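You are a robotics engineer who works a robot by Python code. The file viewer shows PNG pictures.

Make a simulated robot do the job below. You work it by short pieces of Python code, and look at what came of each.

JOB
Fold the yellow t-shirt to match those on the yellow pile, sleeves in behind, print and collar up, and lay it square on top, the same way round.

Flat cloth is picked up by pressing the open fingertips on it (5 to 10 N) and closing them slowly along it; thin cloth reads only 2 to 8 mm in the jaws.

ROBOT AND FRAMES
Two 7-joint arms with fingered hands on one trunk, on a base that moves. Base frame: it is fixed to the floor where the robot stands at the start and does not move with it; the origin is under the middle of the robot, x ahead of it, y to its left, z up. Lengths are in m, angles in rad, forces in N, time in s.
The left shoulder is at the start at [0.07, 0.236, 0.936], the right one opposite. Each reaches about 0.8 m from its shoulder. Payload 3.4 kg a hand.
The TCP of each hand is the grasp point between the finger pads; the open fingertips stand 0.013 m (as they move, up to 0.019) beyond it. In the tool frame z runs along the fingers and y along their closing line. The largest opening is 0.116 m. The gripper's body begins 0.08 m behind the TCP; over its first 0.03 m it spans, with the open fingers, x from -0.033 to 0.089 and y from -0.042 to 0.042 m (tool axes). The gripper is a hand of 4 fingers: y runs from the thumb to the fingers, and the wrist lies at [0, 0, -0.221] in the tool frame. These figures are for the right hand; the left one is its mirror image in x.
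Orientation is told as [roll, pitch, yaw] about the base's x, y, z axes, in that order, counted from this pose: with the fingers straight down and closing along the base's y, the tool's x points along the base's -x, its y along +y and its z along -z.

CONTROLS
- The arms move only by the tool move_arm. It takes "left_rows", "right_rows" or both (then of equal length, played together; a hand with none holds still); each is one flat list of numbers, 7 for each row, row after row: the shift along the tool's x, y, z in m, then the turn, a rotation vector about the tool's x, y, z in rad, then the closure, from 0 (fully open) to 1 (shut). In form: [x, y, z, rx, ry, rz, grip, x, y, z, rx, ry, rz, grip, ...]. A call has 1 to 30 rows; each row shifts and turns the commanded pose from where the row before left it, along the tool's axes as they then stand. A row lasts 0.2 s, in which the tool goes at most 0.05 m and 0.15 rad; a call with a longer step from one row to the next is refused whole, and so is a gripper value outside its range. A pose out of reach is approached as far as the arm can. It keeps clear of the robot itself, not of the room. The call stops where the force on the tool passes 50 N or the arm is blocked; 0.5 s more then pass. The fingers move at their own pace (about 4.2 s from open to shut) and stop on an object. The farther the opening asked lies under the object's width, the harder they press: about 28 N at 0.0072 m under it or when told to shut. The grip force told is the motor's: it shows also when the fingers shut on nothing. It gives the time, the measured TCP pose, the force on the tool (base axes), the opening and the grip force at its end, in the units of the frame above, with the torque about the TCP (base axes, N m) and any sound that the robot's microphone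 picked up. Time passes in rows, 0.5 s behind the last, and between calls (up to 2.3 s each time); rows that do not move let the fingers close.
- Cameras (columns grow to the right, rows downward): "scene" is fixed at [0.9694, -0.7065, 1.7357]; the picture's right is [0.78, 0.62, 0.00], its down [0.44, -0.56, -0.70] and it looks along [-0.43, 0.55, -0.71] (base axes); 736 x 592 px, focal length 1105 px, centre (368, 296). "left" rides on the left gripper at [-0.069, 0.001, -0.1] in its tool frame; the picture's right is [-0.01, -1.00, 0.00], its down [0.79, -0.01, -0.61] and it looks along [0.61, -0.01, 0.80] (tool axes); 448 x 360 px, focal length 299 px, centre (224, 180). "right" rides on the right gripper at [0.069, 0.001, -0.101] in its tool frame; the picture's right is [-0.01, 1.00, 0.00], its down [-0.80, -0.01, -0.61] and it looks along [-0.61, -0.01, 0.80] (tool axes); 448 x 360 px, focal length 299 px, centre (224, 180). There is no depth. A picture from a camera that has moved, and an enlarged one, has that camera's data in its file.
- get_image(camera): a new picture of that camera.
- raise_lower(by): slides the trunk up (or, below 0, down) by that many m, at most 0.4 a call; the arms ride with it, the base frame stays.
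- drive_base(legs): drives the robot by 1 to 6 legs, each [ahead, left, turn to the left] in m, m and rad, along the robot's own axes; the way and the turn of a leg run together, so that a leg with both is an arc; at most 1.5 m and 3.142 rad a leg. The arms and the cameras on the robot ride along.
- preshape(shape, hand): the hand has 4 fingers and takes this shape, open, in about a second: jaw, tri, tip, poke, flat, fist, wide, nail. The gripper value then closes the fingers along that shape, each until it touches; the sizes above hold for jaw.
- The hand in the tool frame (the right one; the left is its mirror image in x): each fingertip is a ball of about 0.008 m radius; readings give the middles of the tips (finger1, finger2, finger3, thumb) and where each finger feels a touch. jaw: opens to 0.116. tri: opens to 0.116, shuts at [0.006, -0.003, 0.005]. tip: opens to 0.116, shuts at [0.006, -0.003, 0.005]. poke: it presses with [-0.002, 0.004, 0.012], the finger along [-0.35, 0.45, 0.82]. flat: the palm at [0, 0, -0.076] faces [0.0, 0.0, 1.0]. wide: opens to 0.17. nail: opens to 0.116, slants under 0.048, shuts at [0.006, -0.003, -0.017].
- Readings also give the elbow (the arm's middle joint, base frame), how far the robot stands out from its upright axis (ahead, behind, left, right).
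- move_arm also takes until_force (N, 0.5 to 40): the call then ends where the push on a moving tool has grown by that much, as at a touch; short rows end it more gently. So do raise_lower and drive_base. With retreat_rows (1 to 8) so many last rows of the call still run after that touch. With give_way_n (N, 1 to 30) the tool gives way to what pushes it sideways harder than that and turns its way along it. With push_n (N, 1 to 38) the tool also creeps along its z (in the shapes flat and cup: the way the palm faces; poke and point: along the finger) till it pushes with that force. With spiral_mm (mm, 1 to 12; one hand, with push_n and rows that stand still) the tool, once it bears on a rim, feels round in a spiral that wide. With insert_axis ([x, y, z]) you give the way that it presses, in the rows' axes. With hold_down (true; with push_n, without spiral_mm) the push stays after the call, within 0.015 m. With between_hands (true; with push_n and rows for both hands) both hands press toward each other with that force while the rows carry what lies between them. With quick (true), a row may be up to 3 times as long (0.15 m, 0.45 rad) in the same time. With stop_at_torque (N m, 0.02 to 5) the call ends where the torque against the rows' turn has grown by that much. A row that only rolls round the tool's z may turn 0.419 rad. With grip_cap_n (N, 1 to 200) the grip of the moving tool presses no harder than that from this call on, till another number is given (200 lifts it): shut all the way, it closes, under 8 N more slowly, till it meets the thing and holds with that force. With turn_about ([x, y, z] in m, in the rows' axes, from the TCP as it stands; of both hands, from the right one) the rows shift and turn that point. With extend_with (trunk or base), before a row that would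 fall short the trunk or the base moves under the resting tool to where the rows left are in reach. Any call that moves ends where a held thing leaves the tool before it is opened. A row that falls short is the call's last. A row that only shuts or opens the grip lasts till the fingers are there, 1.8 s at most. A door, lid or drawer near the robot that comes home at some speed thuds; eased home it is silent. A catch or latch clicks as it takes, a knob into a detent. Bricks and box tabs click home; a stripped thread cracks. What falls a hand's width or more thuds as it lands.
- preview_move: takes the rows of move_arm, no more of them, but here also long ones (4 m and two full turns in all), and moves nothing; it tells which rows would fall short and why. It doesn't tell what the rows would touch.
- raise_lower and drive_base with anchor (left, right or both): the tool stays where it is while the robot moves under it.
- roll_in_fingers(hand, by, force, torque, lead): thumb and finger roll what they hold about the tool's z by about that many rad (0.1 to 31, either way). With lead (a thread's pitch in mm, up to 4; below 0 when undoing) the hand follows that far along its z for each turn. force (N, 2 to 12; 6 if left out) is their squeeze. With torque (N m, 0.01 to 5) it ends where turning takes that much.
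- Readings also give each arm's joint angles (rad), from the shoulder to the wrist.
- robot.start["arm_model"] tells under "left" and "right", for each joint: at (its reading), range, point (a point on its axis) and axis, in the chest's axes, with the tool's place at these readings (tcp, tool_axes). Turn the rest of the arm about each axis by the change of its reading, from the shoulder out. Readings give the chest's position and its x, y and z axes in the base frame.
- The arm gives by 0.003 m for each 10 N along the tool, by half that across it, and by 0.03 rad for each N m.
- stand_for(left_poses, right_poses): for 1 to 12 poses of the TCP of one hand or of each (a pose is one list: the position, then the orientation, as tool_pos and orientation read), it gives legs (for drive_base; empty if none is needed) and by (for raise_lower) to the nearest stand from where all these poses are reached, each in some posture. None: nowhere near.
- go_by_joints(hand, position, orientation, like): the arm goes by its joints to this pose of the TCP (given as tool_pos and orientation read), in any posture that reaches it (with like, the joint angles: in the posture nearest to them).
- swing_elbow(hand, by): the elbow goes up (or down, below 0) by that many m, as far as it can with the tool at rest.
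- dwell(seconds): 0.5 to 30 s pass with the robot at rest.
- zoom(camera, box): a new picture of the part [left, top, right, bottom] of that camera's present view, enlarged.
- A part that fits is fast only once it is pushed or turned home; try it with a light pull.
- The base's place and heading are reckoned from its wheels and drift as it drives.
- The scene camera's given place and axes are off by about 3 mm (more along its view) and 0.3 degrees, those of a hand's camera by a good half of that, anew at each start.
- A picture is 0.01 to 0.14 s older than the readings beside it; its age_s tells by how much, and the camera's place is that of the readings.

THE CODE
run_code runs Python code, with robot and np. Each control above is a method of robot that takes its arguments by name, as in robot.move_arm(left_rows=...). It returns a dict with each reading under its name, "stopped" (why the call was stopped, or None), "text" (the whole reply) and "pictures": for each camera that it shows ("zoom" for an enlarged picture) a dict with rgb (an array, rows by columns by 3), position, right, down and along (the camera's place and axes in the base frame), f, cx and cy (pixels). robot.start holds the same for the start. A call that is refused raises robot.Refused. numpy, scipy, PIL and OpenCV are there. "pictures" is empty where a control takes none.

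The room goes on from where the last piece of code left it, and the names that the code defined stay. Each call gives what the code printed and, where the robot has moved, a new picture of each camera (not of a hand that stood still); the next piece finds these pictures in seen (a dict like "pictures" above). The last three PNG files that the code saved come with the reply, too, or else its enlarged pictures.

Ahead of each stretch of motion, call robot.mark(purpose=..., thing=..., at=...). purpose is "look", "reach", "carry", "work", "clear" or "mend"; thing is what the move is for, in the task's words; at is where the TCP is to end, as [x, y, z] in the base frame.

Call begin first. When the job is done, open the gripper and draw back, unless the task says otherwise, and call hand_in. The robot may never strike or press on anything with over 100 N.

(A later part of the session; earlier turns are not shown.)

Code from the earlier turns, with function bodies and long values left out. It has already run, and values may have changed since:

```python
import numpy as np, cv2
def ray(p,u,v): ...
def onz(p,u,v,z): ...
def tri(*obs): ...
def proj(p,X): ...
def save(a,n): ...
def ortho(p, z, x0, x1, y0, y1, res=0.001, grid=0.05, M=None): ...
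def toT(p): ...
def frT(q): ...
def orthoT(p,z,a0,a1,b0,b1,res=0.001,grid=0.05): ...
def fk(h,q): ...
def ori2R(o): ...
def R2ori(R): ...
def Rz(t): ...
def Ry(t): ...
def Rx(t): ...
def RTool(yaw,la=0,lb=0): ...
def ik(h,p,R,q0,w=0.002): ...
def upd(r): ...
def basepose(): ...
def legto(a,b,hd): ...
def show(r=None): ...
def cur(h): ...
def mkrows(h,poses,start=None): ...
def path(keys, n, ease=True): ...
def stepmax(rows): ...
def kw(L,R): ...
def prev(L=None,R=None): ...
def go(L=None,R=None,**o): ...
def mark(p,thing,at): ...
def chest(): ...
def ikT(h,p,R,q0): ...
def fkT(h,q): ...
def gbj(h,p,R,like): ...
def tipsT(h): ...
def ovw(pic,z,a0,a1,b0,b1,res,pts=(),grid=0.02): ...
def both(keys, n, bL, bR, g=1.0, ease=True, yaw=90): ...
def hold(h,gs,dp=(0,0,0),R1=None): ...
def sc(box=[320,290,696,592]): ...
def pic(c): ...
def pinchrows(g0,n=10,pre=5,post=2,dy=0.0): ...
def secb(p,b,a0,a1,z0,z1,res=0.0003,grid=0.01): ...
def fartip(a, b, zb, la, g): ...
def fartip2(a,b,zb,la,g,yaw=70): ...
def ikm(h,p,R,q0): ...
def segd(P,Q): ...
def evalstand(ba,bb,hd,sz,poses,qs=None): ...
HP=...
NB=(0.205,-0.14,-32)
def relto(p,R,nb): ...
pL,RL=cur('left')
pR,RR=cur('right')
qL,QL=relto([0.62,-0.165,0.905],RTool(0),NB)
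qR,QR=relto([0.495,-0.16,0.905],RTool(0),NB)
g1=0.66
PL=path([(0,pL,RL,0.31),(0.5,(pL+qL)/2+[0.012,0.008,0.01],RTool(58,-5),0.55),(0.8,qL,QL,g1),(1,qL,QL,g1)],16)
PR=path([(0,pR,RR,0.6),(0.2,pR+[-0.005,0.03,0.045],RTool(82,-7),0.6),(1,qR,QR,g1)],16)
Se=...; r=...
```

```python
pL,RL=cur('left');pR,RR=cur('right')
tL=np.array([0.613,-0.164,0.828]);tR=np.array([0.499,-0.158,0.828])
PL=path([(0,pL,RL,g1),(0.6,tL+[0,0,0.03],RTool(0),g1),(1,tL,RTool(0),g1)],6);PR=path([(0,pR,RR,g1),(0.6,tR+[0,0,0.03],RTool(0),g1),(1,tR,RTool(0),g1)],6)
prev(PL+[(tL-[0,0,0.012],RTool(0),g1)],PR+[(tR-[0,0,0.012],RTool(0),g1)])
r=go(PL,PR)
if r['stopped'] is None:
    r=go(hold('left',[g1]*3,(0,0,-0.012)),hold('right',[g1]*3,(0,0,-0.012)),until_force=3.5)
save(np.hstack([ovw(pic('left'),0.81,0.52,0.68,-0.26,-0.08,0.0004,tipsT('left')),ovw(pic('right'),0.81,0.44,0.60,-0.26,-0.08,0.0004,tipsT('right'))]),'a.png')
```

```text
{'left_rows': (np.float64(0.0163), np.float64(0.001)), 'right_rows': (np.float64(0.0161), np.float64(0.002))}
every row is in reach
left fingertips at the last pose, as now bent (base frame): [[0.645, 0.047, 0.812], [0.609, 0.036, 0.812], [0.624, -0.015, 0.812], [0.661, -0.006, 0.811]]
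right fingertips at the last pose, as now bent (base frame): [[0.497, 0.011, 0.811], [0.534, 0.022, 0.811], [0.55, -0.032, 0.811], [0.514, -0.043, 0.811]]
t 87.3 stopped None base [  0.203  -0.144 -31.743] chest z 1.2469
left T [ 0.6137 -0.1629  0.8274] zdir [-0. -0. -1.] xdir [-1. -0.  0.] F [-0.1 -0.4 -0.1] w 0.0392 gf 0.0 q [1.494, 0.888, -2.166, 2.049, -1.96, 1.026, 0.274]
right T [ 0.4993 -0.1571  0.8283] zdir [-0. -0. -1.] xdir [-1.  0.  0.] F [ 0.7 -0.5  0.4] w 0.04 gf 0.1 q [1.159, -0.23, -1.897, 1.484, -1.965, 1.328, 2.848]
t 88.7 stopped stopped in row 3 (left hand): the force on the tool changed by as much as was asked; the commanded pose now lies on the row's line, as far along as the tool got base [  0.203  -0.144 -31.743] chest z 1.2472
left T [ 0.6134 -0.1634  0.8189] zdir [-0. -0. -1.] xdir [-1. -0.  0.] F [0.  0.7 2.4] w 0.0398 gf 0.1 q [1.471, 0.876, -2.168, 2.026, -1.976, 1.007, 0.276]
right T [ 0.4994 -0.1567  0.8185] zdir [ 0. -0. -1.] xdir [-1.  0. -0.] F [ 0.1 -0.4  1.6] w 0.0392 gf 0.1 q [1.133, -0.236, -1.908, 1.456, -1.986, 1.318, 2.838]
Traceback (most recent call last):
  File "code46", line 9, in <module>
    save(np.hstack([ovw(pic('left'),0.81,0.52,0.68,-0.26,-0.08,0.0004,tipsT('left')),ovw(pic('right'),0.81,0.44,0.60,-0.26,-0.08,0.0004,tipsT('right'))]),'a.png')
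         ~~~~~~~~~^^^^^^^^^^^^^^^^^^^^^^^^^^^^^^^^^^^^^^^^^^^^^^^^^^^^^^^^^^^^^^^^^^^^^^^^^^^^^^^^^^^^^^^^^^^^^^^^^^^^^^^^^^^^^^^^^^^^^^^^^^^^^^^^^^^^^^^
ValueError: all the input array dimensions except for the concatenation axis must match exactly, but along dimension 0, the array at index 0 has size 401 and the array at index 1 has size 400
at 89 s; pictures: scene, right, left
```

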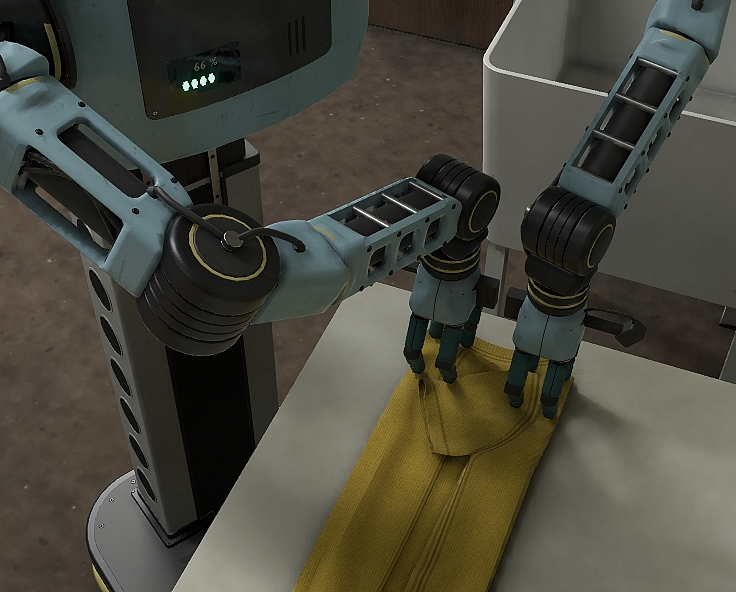

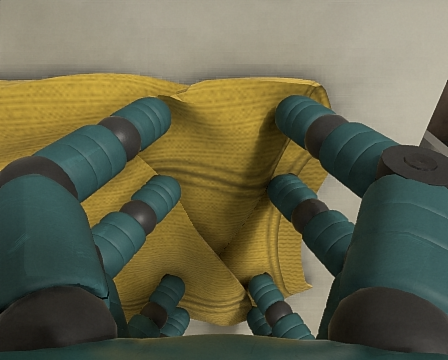

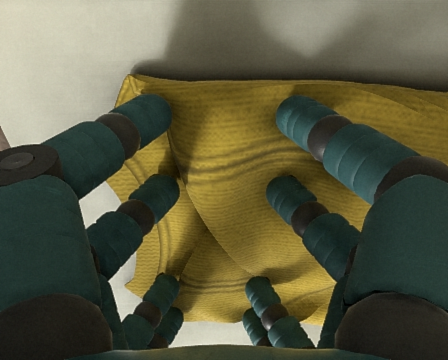

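```python
mark('work','yellow t-shirt: pinch both shoulders',[0.613,-0.163,0.816])
rows=pinchrows(g1,n=11,pre=4)
r=upd(robot.move_arm(left_rows=rows,right_rows=rows,push_n=7));show()
a=robot.zoom(camera='right',box=[120,30,340,207])['pictures']['zoom'];b=robot.zoom(camera='left',box=[120,30,340,207])['pictures']['zoom']
save(np.hstack([a['rgb'],b['rgb']]),'a.png');sc([370,300,610,493]);
```

```text
t 96.6 stopped None base [  0.203  -0.144 -31.743] chest z 1.2473
left T [ 0.6131 -0.1637  0.8154] zdir [ 0. -0. -1.] xdir [-1. -0.  0.] F [-0.5 -1.1  6.4] w 0.0104 gf 28.1 q [1.459, 0.871, -2.168, 2.016, -1.983, 1.002, 0.278]
right T [ 0.4992 -0.1572  0.8154] zdir [ 0. -0. -1.] xdir [-1.  0. -0.] F [ 0.9 -1.2  6.2] w 0.0095 gf 27.9 q [1.126, -0.236, -1.913, 1.447, -1.99, 1.311, 2.834]
at 97 s; pictures: scene, right, left, a.png, b.png
```

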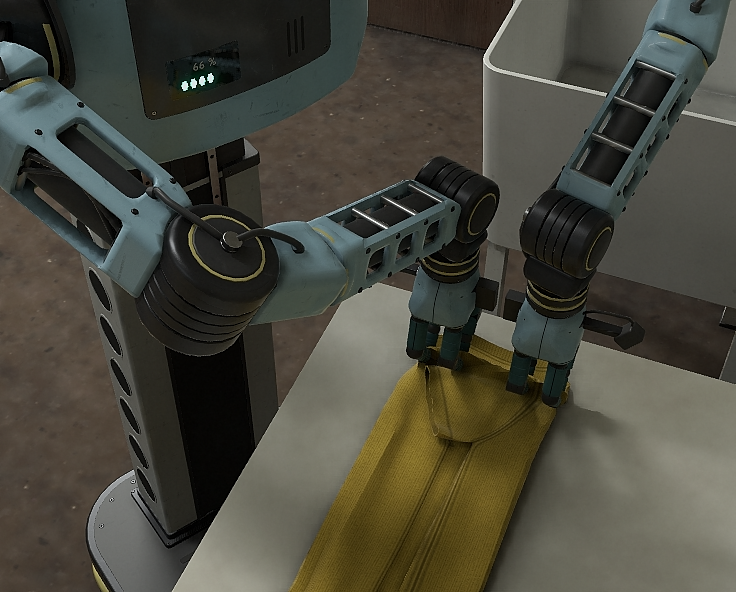

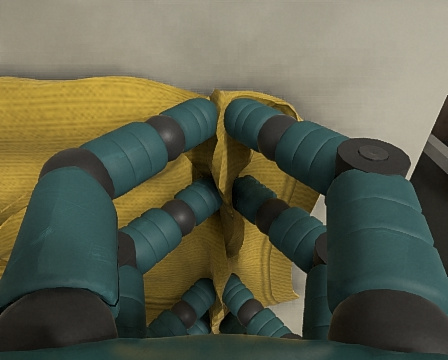

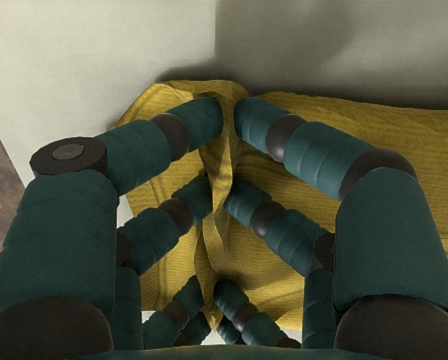

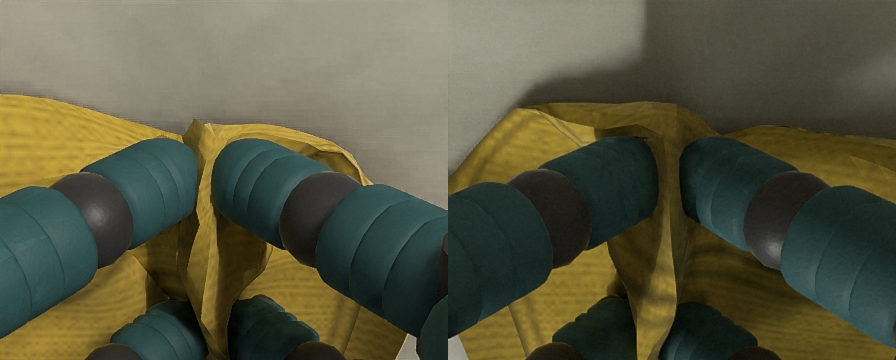

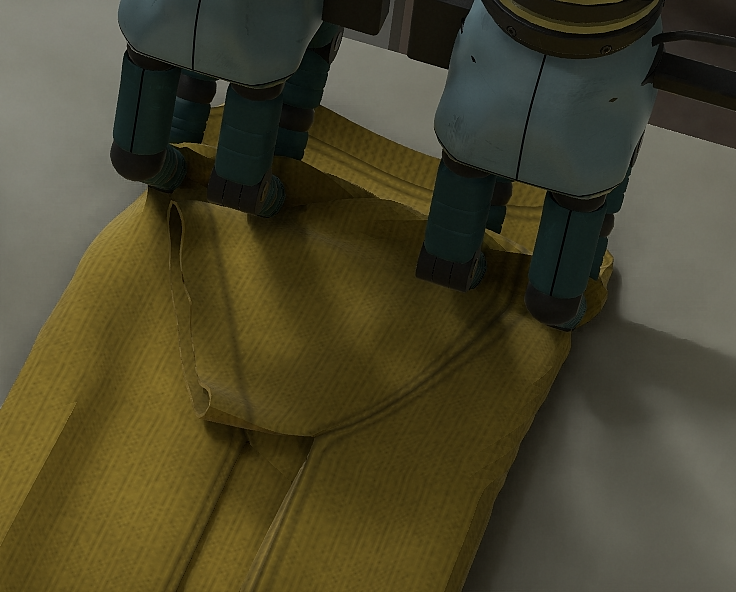

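```python
def hst(ims):
    h=min(i.shape[0] for i in ims);return np.hstack([i[:h] for i in ims])
Sp=seen['scene']
mark('work','yellow t-shirt: fold the collar half over the hem half',[0.613,-0.41,0.86])
pL,RL=cur('left');pR,RR=cur('right')
r=go(path([(0,pL,RL,1),(1,pL+[0,-0.004,0.055],RTool(0),1)],6),path([(0,pR,RR,1),(1,pR+[0,-0.004,0.055],RTool(0),1)],6))
a=robot.zoom(camera='right',box=[100,20,380,245])['pictures']['zoom'];b=robot.zoom(camera='left',box=[80,20,360,245])['pictures']['zoom']
save(np.hstack([a['rgb'],b['rgb']]),'a.png');sc([370,270,630,480]);
save(hst([orthoT(Se,0.81,0.44,0.68,-0.36,-0.06,0.0006,0.02),orthoT(Sp,0.81,0.44,0.68,-0.36,-0.06,0.0006,0.02)]),'c.png')
```

```text
t 98.5 stopped None base [  0.203  -0.144 -31.743] chest z 1.2472
left T [ 0.6131 -0.1671  0.8675] zdir [-0.  0. -1.] xdir [-1.  0.  0.] F [ 0.1 -0.1 -0.8] w 0.0104 gf 28.0 q [1.564, 0.932, -2.11, 2.126, -1.881, 1.121, 0.246]
right T [ 0.4999 -0.1607  0.8677] zdir [ 0. -0. -1.] xdir [-1. -0.  0.] F [ 0.1  0.1 -0.7] w 0.0095 gf 28.4 q [1.215, -0.199, -1.82, 1.576, -1.929, 1.408, 2.859]
at 98 s; pictures: scene, right, left, a.png, b.png, c.png
```

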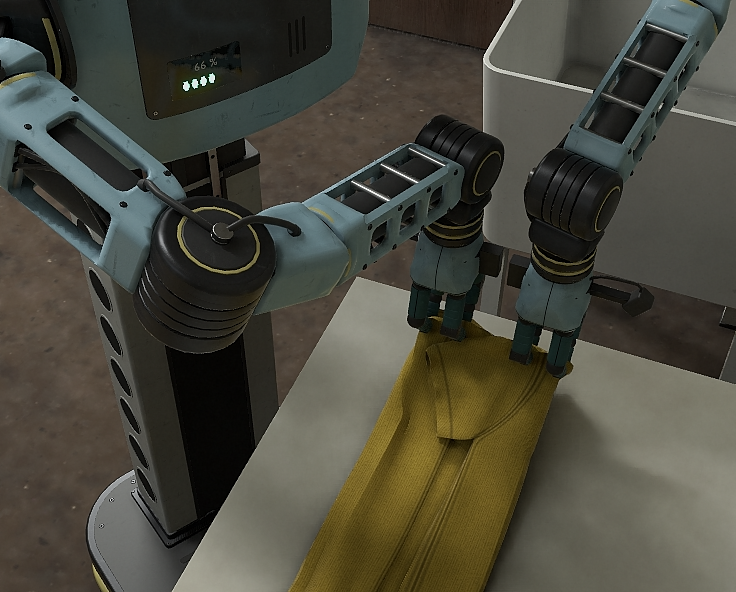

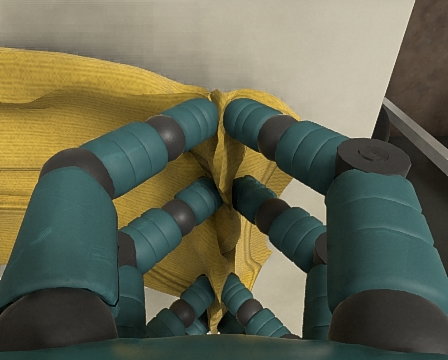

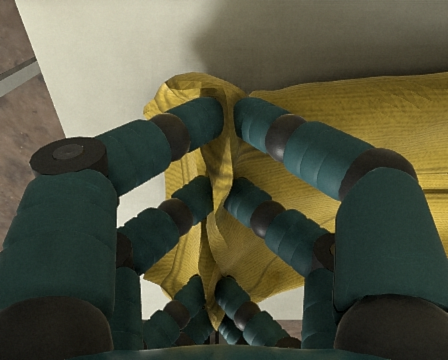

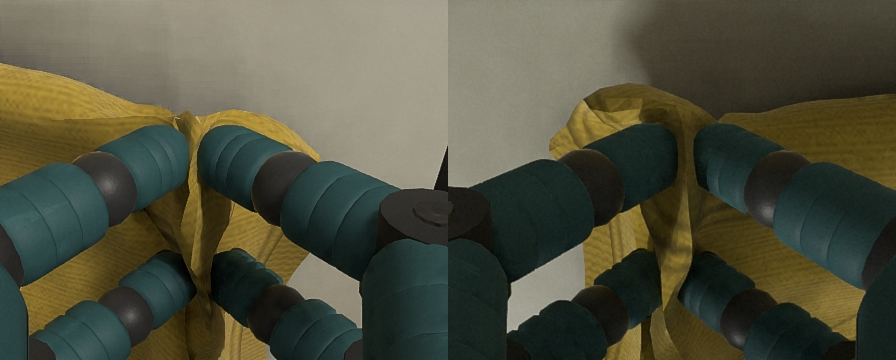

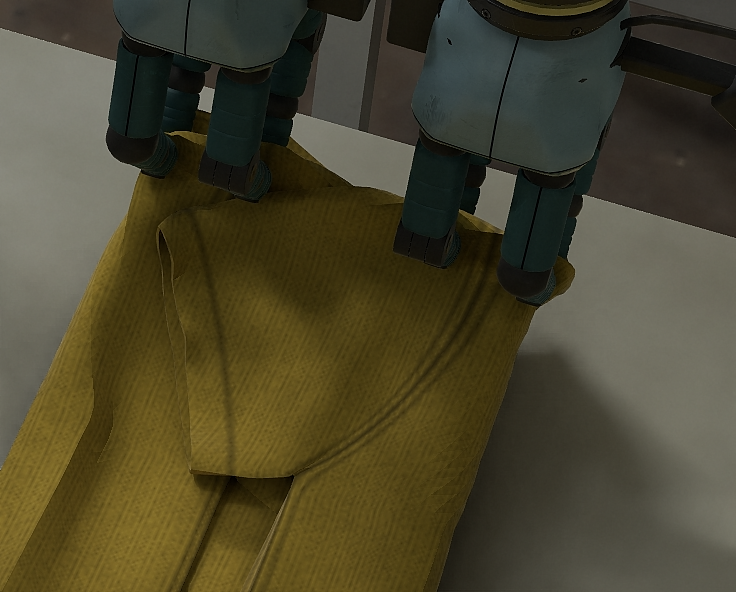

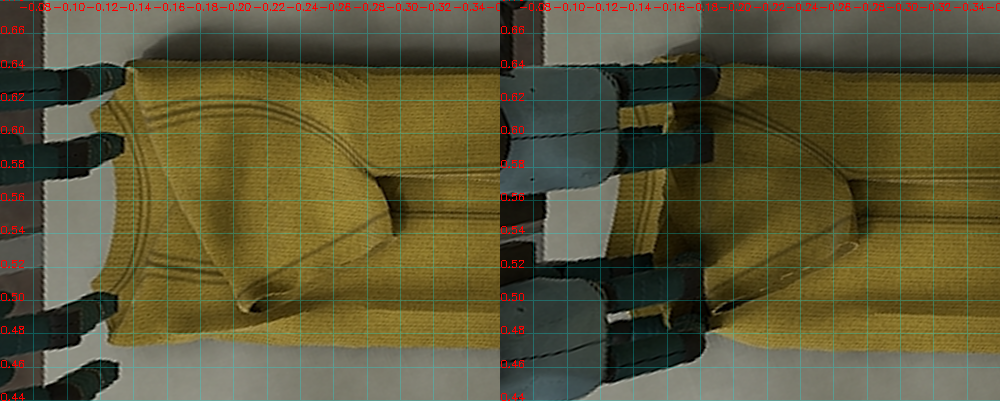

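```python
pL,RL=cur('left');pR,RR=cur('right')
PL=path([(0,pL,RL,1),(0.6,[0.613,-0.187,0.945],RTool(0),1),(1,[0.613,-0.228,0.978],RTool(0),1)],10)
PR=path([(0,pR,RR,1),(0.6,[0.499,-0.181,0.945],RTool(0),1),(1,[0.499,-0.222,0.978],RTool(0),1)],10)
rp=prev(PL,PR)
if 'every row is in reach' in rp['text']:
    r=go(PL,PR)
    Sq=pic('scene');sc([280,200,680,522])
    save(orthoT(Sq,0.808,0.42,0.70,-0.54,-0.10,0.0006,0.02),'c.png')
```

```text
{'left_rows': (np.float64(0.016), np.float64(0.001)), 'right_rows': (np.float64(0.016), np.float64(0.001))}
every row is in reach
left fingertips at the last pose, as now bent (base frame): [[0.669, -0.035, 0.976], [0.632, -0.044, 0.975], [0.636, -0.058, 0.976], [0.673, -0.051, 0.975]]
right fingertips at the last pose, as now bent (base frame): [[0.521, -0.072, 0.976], [0.557, -0.059, 0.975], [0.561, -0.075, 0.976], [0.525, -0.087, 0.975]]
t 101.0 stopped None base [  0.203  -0.144 -31.743] chest z 1.2468
left T [ 0.6128 -0.2277  0.9781] zdir [ 0.01 -0.   -1.  ] xdir [-1.    0.   -0.01] F [-0.4  0.4 -1. ] w 0.0104 gf 28.4 q [1.758, 0.808, -1.922, 2.114, -1.58, 1.321, 0.267]
right T [ 0.4987 -0.222   0.9776] zdir [ 0.  0. -1.] xdir [-1.  0.  0.] F [ 0.1  0.1 -0.2] w 0.0095 gf 27.8 q [1.398, 0.024, -1.597, 1.855, -1.747, 1.59, 2.85]
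at 101 s; pictures: scene, right, left, b.png, c.png
```

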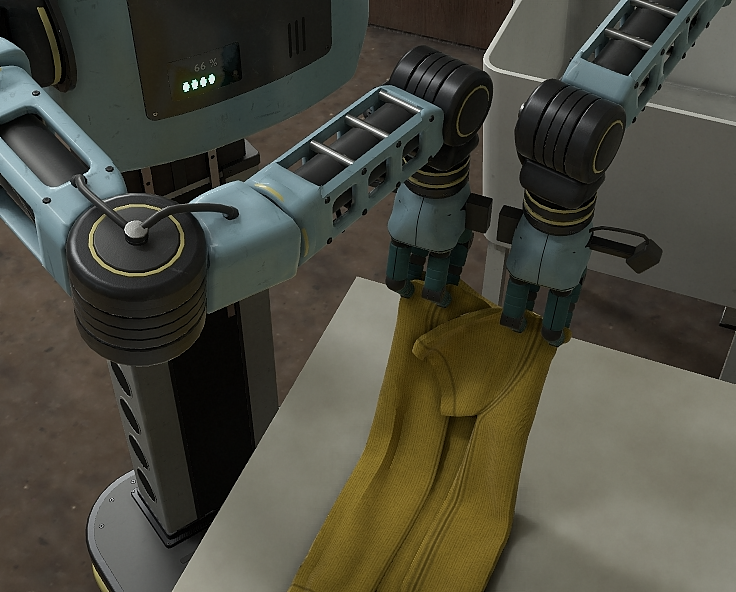

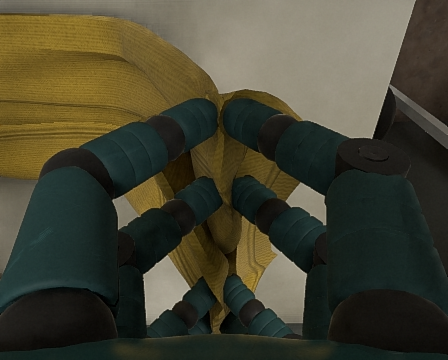

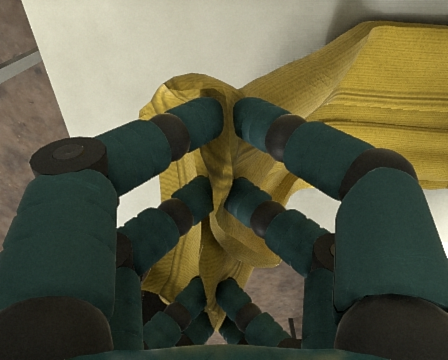

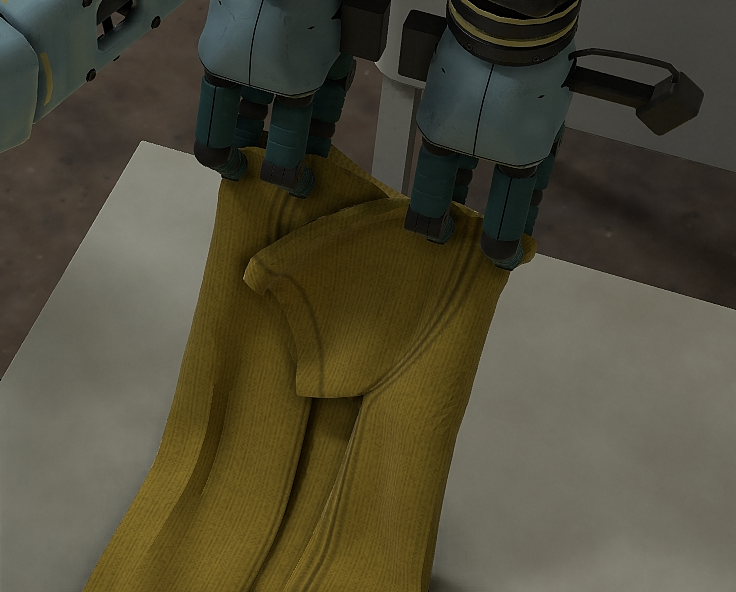

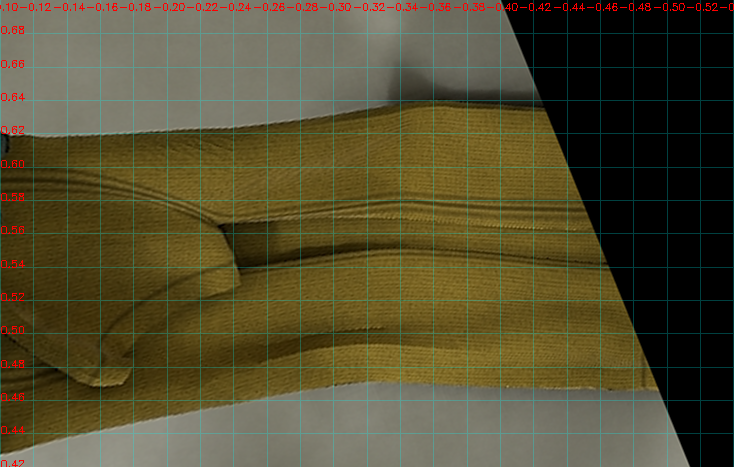

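```python
pL,RL=cur('left');pR,RR=cur('right')
def arc(p,R,a,db,keys,n): return path([(0,p,R,1)]+[(t,[a,b+db,z],RTool(0,0,lb),1) for t,b,z,lb in keys],n)
keys=[(0.35,-0.30,0.970,2),(0.7,-0.368,0.932,7),(1,-0.415,0.885,10)]
PL=arc(pL,RL,0.611,0,keys,14);PR=arc(pR,RR,0.497,0.004,keys,14)
rp=prev(PL+[([0.611,-0.445,0.855],RTool(0,0,12),1)],PR+[([0.497,-0.441,0.855],RTool(0,0,12),1)])
if 'every row is in reach' in rp['text']:
    r=go(PL,PR)
    Lf,Rf,Sf=pic('left'),pic('right'),pic('scene');sc([280,330,606,592])
    save(hst([ovw(Lf,0.812,0.44,0.68,-0.58,-0.24,0.0006,tipsT('left')),ovw(Rf,0.812,0.44,0.68,-0.58,-0.24,0.0006,tipsT('right'))]),'a.png')
```

```text
{'left_rows': (np.float64(0.0424), np.float64(0.035)), 'right_rows': (np.float64(0.0424), np.float64(0.035))}
left hand would fall short: row 15 (row 15: joint 2 at its end (1 is at the shoulder); short by 0.009 m and 0.0 rad; the last pose is in reach with the trunk moved by -0.2 m; with extend_with the robot looks for a place from which the rows are in reach)
left fingertips at the last pose, as now bent (base frame): [[0.728, -0.243, 0.854], [0.692, -0.253, 0.853], [0.696, -0.266, 0.851], [0.732, -0.259, 0.849]]
right fingertips at the last pose, as now bent (base frame): [[0.581, -0.282, 0.854], [0.617, -0.269, 0.854], [0.622, -0.284, 0.851], [0.586, -0.297, 0.85]]
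at 101 s; pictures: scene
```

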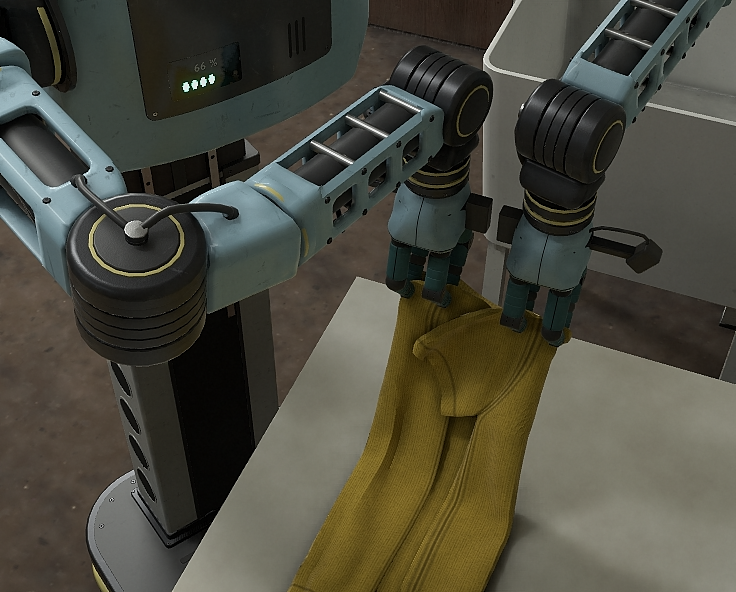

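```python
ba,bb,hd=basepose()
r=upd(robot.drive_base(legs=[legto(ba,bb-0.095,hd)]));show()
pL,RL=cur('left');pR,RR=cur('right')
keys=[(0.5,-0.372,0.935,7),(1,-0.415,0.885,12)]
PL=arc(pL,RL,0.611,0,keys,10);PR=arc(pR,RR,0.497,0.004,keys,10)
rp=prev(PL+[([0.611,-0.445,0.855],RTool(0,0,18),1)],PR+[([0.497,-0.441,0.855],RTool(0,0,18),1)])
sc([280,270,680,592]);
```

```text
t 103.4 stopped None base [  0.202  -0.234 -31.743] chest z 1.2468
left T [ 0.6129 -0.3205  0.9778] zdir [ 0. -0. -1.] xdir [-1.  0. -0.] F [-0.5 -0.3 -0.9] w 0.0104 gf 28.3 q [1.758, 0.805, -1.922, 2.11, -1.58, 1.319, 0.267]
right T [ 0.4988 -0.3147  0.9775] zdir [-0.  0. -1.] xdir [-1.  0.  0.] F [ 0.2 -0.5 -0.3] w 0.0095 gf 27.8 q [1.396, 0.028, -1.595, 1.852, -1.744, 1.59, 2.845]
{'left_rows': (np.float64(0.0424), np.float64(0.105)), 'right_rows': (np.float64(0.0424), np.float64(0.105))}
every row is in reach
left fingertips at the last pose, as now bent (base frame): [[0.728, -0.243, 0.855], [0.691, -0.252, 0.855], [0.695, -0.265, 0.851], [0.731, -0.258, 0.849]]
right fingertips at the last pose, as now bent (base frame): [[0.581, -0.281, 0.855], [0.616, -0.269, 0.855], [0.621, -0.283, 0.851], [0.585, -0.296, 0.85]]
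at 104 s; pictures: scene, right, left, b.png
```

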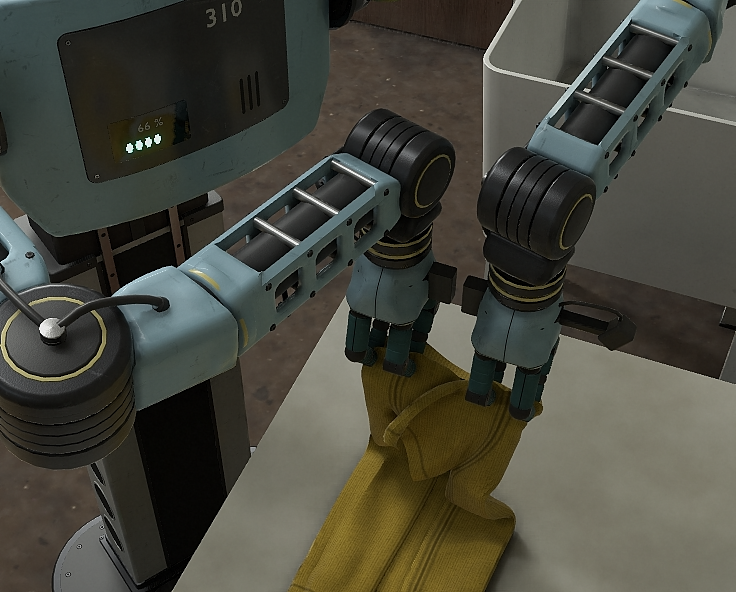

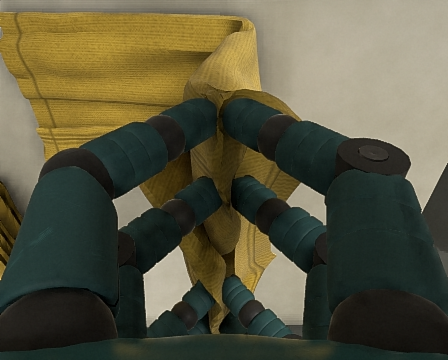

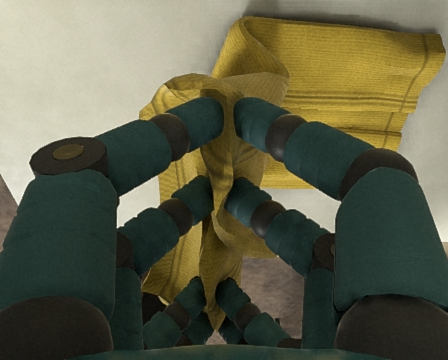

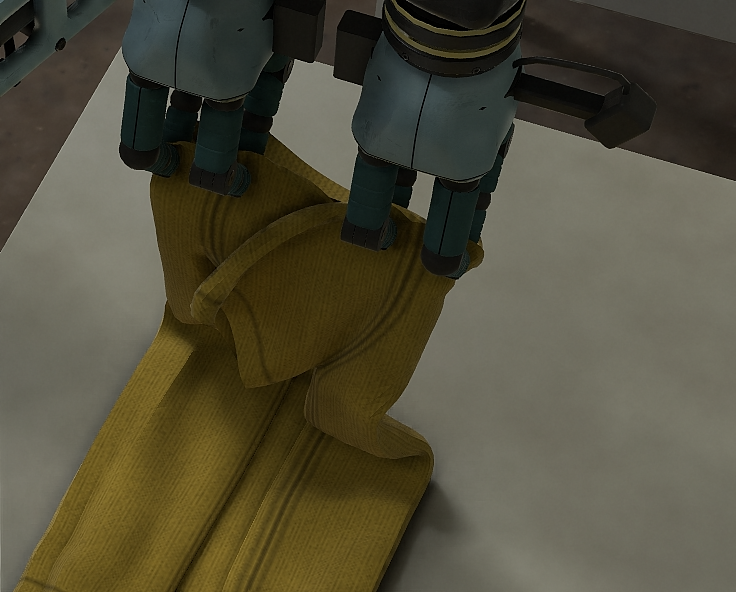

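```python
Lf,Rf,Sf=seen['left'],seen['right'],seen['scene']
save(hst([ovw(Lf,0.81,0.44,0.68,-0.60,-0.24,0.0006,tipsT('left')),ovw(Rf,0.81,0.44,0.68,-0.60,-0.24,0.0006,tipsT('right'))]),'a.png')
save(orthoT(Sf,0.81,0.42,0.70,-0.54,-0.20,0.0006,0.02),'c.png')
```

```text
at 104 s; pictures: a.png, c.png
```

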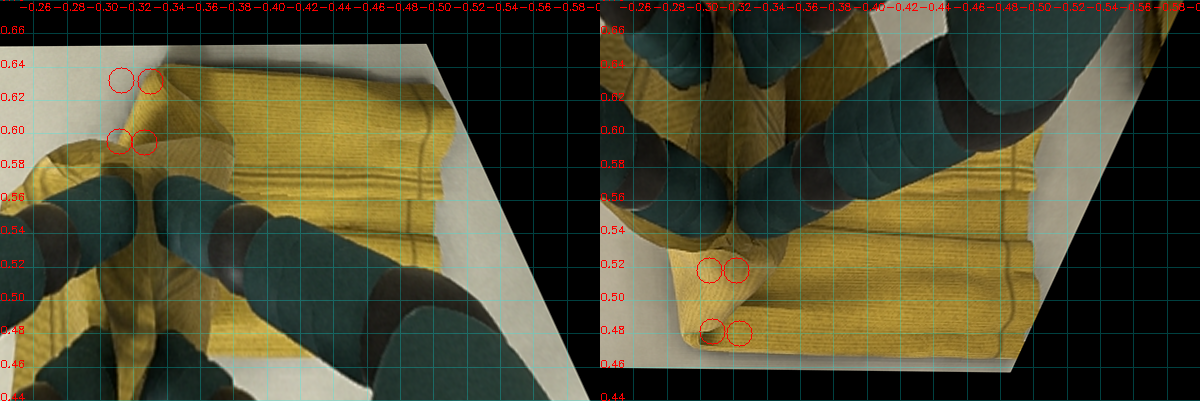

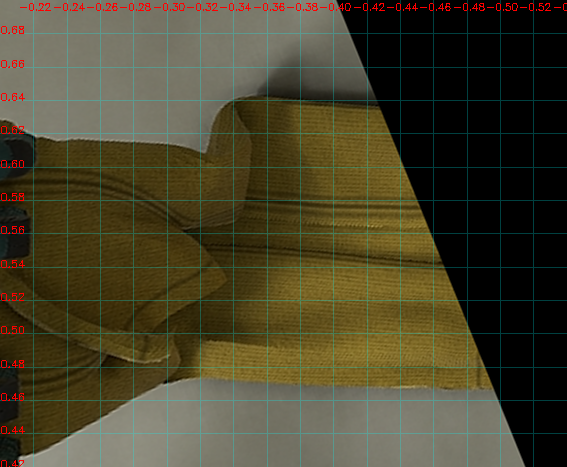

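```python
pL,RL=cur('left');pR,RR=cur('right')
keys=[(0.6,-0.232,0.974,-3),(1,-0.215,0.935,-3)]
PL=arc(pL,RL,0.613,0,keys,12);PR=arc(pR,RR,0.499,0.0,[(t,b,z,lb) for t,b,z,lb in keys],12)
for lb in (0,6):
    keys=[(0.6,-0.232,0.974,lb),(1,-0.215,0.935,lb)]
    PL=arc(pL,RL,0.613,0,keys,12);PR=arc(pR,RR,0.499,0.0,keys,12)
    rp=prev(PL,PR)
    if 'every row is in reach' in rp['text']: break
if 'every row is in reach' in rp['text']:
    mark('mend','yellow t-shirt: square the half fold',[0.613,-0.215,0.935])
    r=go(PL,PR)
    Lf,Rf,Sf=pic('left'),pic('right'),pic('scene');sc([280,270,680,592])
    save(hst([ovw(Lf,0.81,0.44,0.68,-0.54,-0.18,0.0006,tipsT('left')),ovw(Rf,0.81,0.44,0.68,-0.54,-0.18,0.0006,tipsT('right'))]),'a.png')
    save(orthoT(Sf,0.81,0.42,0.70,-0.54,-0.10,0.0006,0.02),'c.png')
```

```text
{'left_rows': (np.float64(0.0155), np.float64(0.001)), 'right_rows': (np.float64(0.0144), np.float64(0.001))}
every row is in reach
left fingertips at the last pose, as now bent (base frame): [[0.665, -0.022, 0.933], [0.628, -0.031, 0.932], [0.632, -0.045, 0.933], [0.669, -0.038, 0.932]]
right fingertips at the last pose, as now bent (base frame): [[0.519, -0.064, 0.933], [0.555, -0.052, 0.932], [0.559, -0.067, 0.933], [0.523, -0.079, 0.932]]
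t 106.5 stopped None base [  0.202  -0.234 -31.743] chest z 1.2468
left T [ 0.6129 -0.2146  0.9351] zdir [ 0.  0. -1.] xdir [-1.  0. -0.] F [-0.4 -0.1 -0.4] w 0.0104 gf 27.7 q [1.695, 1.208, -2.042, 2.34, -1.796, 1.29, 0.136]
right T [ 0.4992 -0.2144  0.935 ] zdir [ 0.  0. -1.] xdir [-1.  0.  0.] F [ 0.1 -0.1  0. ] w 0.0095 gf 27.9 q [1.316, -0.312, -1.705, 1.574, -1.815, 1.515, 2.929]
at 107 s; pictures: scene, right, left, b.png, a.png, c.png
```

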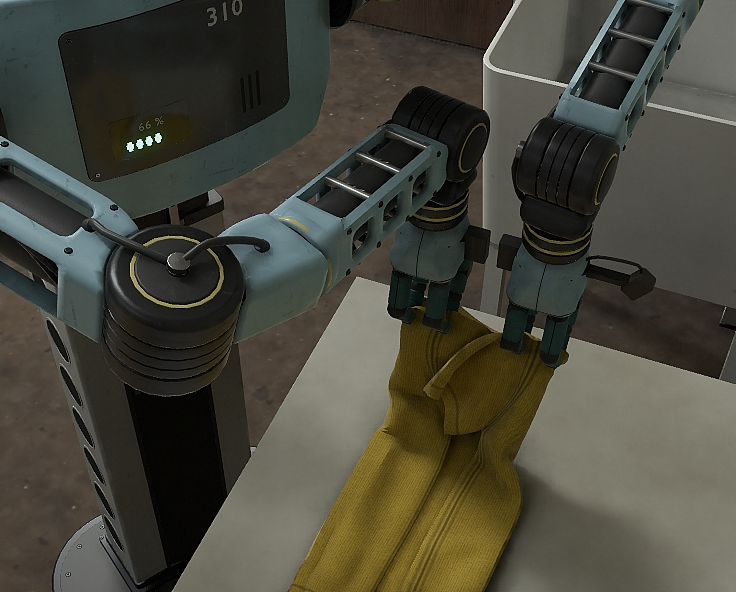

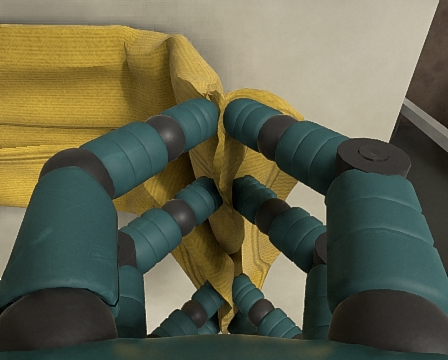

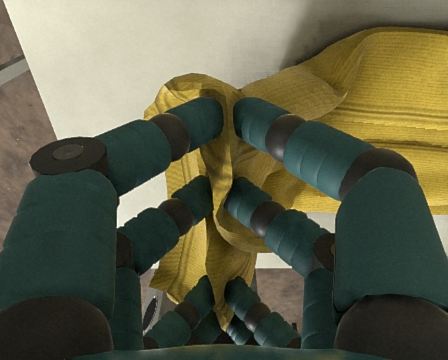

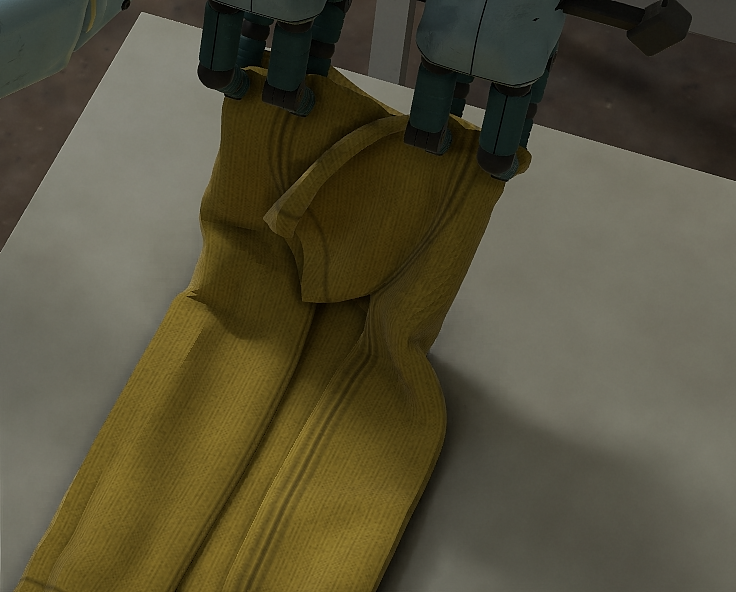

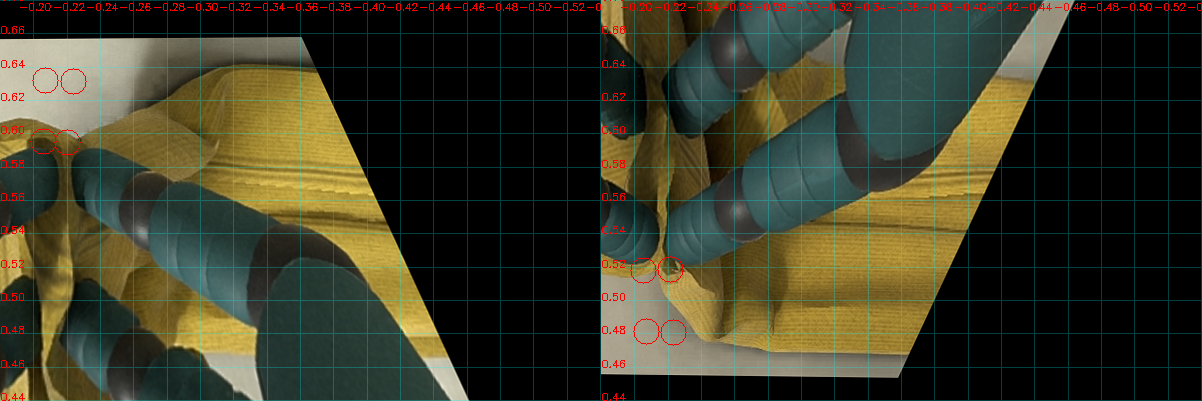

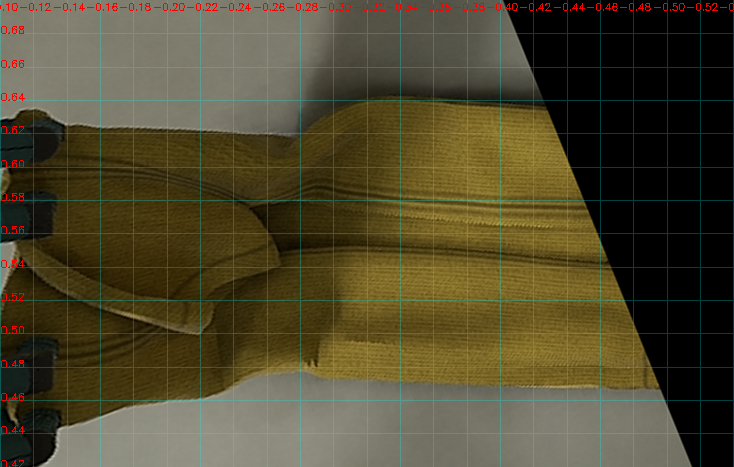

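```python
pL,RL=cur('left');pR,RR=cur('right')
keys=[(0.3,-0.275,0.950,3),(0.55,-0.33,0.944,7),(0.8,-0.38,0.918,12),(1,-0.408,0.888,15)]
PL=arc(pL,RL,0.613,0,keys,16);PR=arc(pR,RR,0.498,0.003,keys,16)
rp=prev(PL,PR)
mark('work','yellow t-shirt: fold the collar half over the hem half',[0.613,-0.435,0.855])
if 'every row is in reach' in rp['text']:
    r=go(PL,PR)
    Lf,Rf,Sf=pic('left'),pic('right'),pic('scene');sc([280,330,606,592])
    save(hst([ovw(Lf,0.82,0.44,0.68,-0.58,-0.24,0.0006,tipsT('left')),ovw(Rf,0.82,0.44,0.68,-0.58,-0.24,0.0006,tipsT('right'))]),'a.png')
```

```text
{'left_rows': (np.float64(0.018), np.float64(0.027)), 'right_rows': (np.float64(0.0182), np.float64(0.027))}
every row is in reach
left fingertips at the last pose, as now bent (base frame): [[0.72, -0.207, 0.888], [0.683, -0.217, 0.888], [0.687, -0.23, 0.885], [0.723, -0.223, 0.883]]
right fingertips at the last pose, as now bent (base frame): [[0.572, -0.247, 0.888], [0.608, -0.234, 0.888], [0.612, -0.249, 0.885], [0.576, -0.262, 0.883]]
t 111.3 stopped None base [  0.202  -0.234 -31.858] chest z 1.2454
left T [ 0.6131 -0.4086  0.8883] zdir [-0.    0.25 -0.97] xdir [-1. -0.  0.] F [ 0.1  0.1 -0.4] w 0.0104 gf 28.1 q [1.515, 0.232, -1.944, 1.436, -1.525, 1.429, 0.188]
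right T [ 0.4985 -0.4048  0.8886] zdir [-0.    0.26 -0.97] xdir [-1. -0.  0.] F [0.4 0.6 0.5] w 0.0092 gf 28.3 q [1.215, 0.464, -1.66, 1.894, -1.791, 1.241, 2.445]
at 111 s; pictures: scene, right, left, b.png, a.png
```

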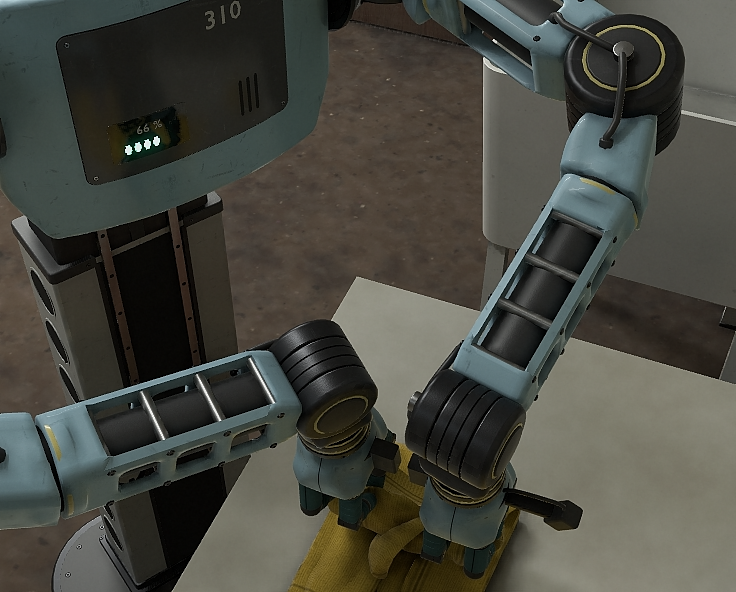

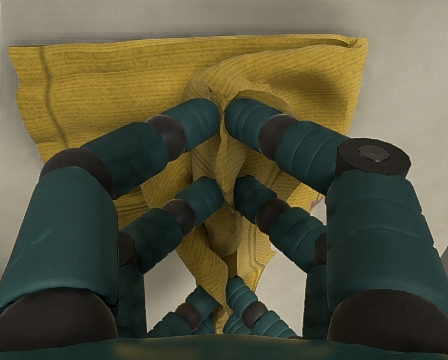

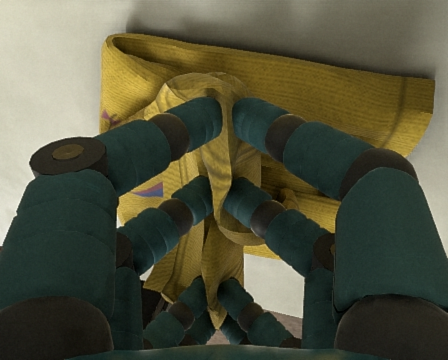

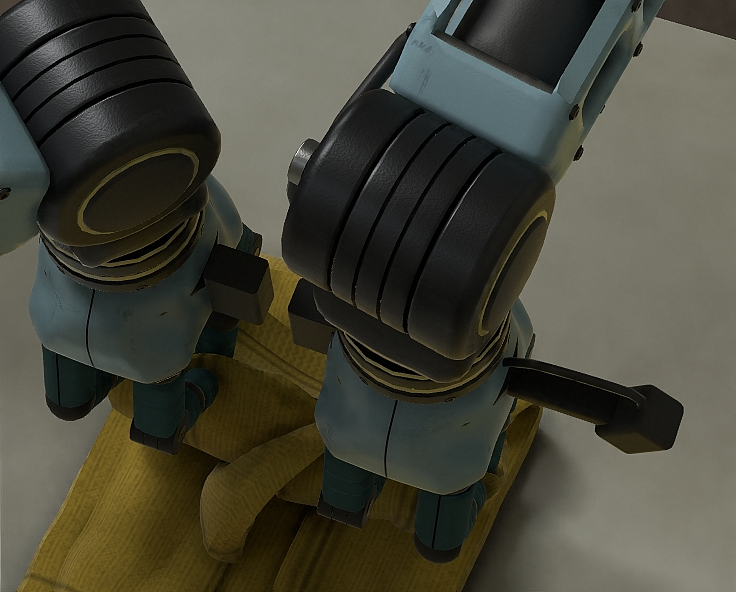

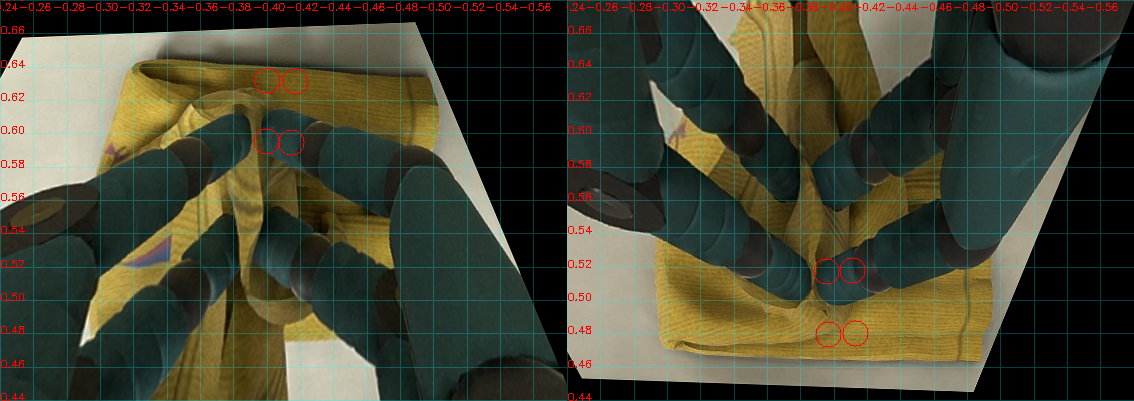

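```python
pL,RL=cur('left');pR,RR=cur('right')
keys=[(0.6,-0.432,0.870,18),(1,-0.443,0.853,20)]
PL=arc(pL,RL,0.613,0,keys,6);PR=arc(pR,RR,0.497,0.007,keys,6)
rp=prev(PL,PR)
if 'every row is in reach' in rp['text']:
    r=go(PL,PR)
    Lf,Rf,Sf=pic('left'),pic('right'),pic('scene');sc([280,330,606,592])
    save(hst([ovw(Lf,0.82,0.44,0.68,-0.58,-0.24,0.0006,tipsT('left')),ovw(Rf,0.82,0.44,0.68,-0.58,-0.24,0.0006,tipsT('right'))]),'a.png')
```

```text
{'left_rows': (np.float64(0.0103), np.float64(0.021)), 'right_rows': (np.float64(0.0099), np.float64(0.02))}
every row is in reach
left fingertips at the last pose, as now bent (base frame): [[0.729, -0.24, 0.854], [0.692, -0.25, 0.853], [0.696, -0.263, 0.849], [0.732, -0.256, 0.848]]
right fingertips at the last pose, as now bent (base frame): [[0.579, -0.276, 0.853], [0.615, -0.265, 0.853], [0.619, -0.279, 0.849], [0.583, -0.291, 0.847]]
t 113.1 stopped None base [  0.202  -0.234 -31.858] chest z 1.2454
left T [ 0.6125 -0.4431  0.8534] zdir [ 0.    0.34 -0.94] xdir [-1.  0. -0.] F [-0.2  0.2 -0.6] w 0.0104 gf 27.6 q [1.396, -0.021, -1.967, 1.03, -1.506, 1.492, 0.052]
right T [ 0.4965 -0.4366  0.8535] zdir [ 0.    0.35 -0.94] xdir [-1.  0. -0.] F [0.9 1.1 0.9] w 0.0092 gf 28.4 q [1.129, 0.574, -1.656, 1.819, -1.744, 1.124, 2.238]
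at 113 s; pictures: scene, right, left, b.png, a.png
```

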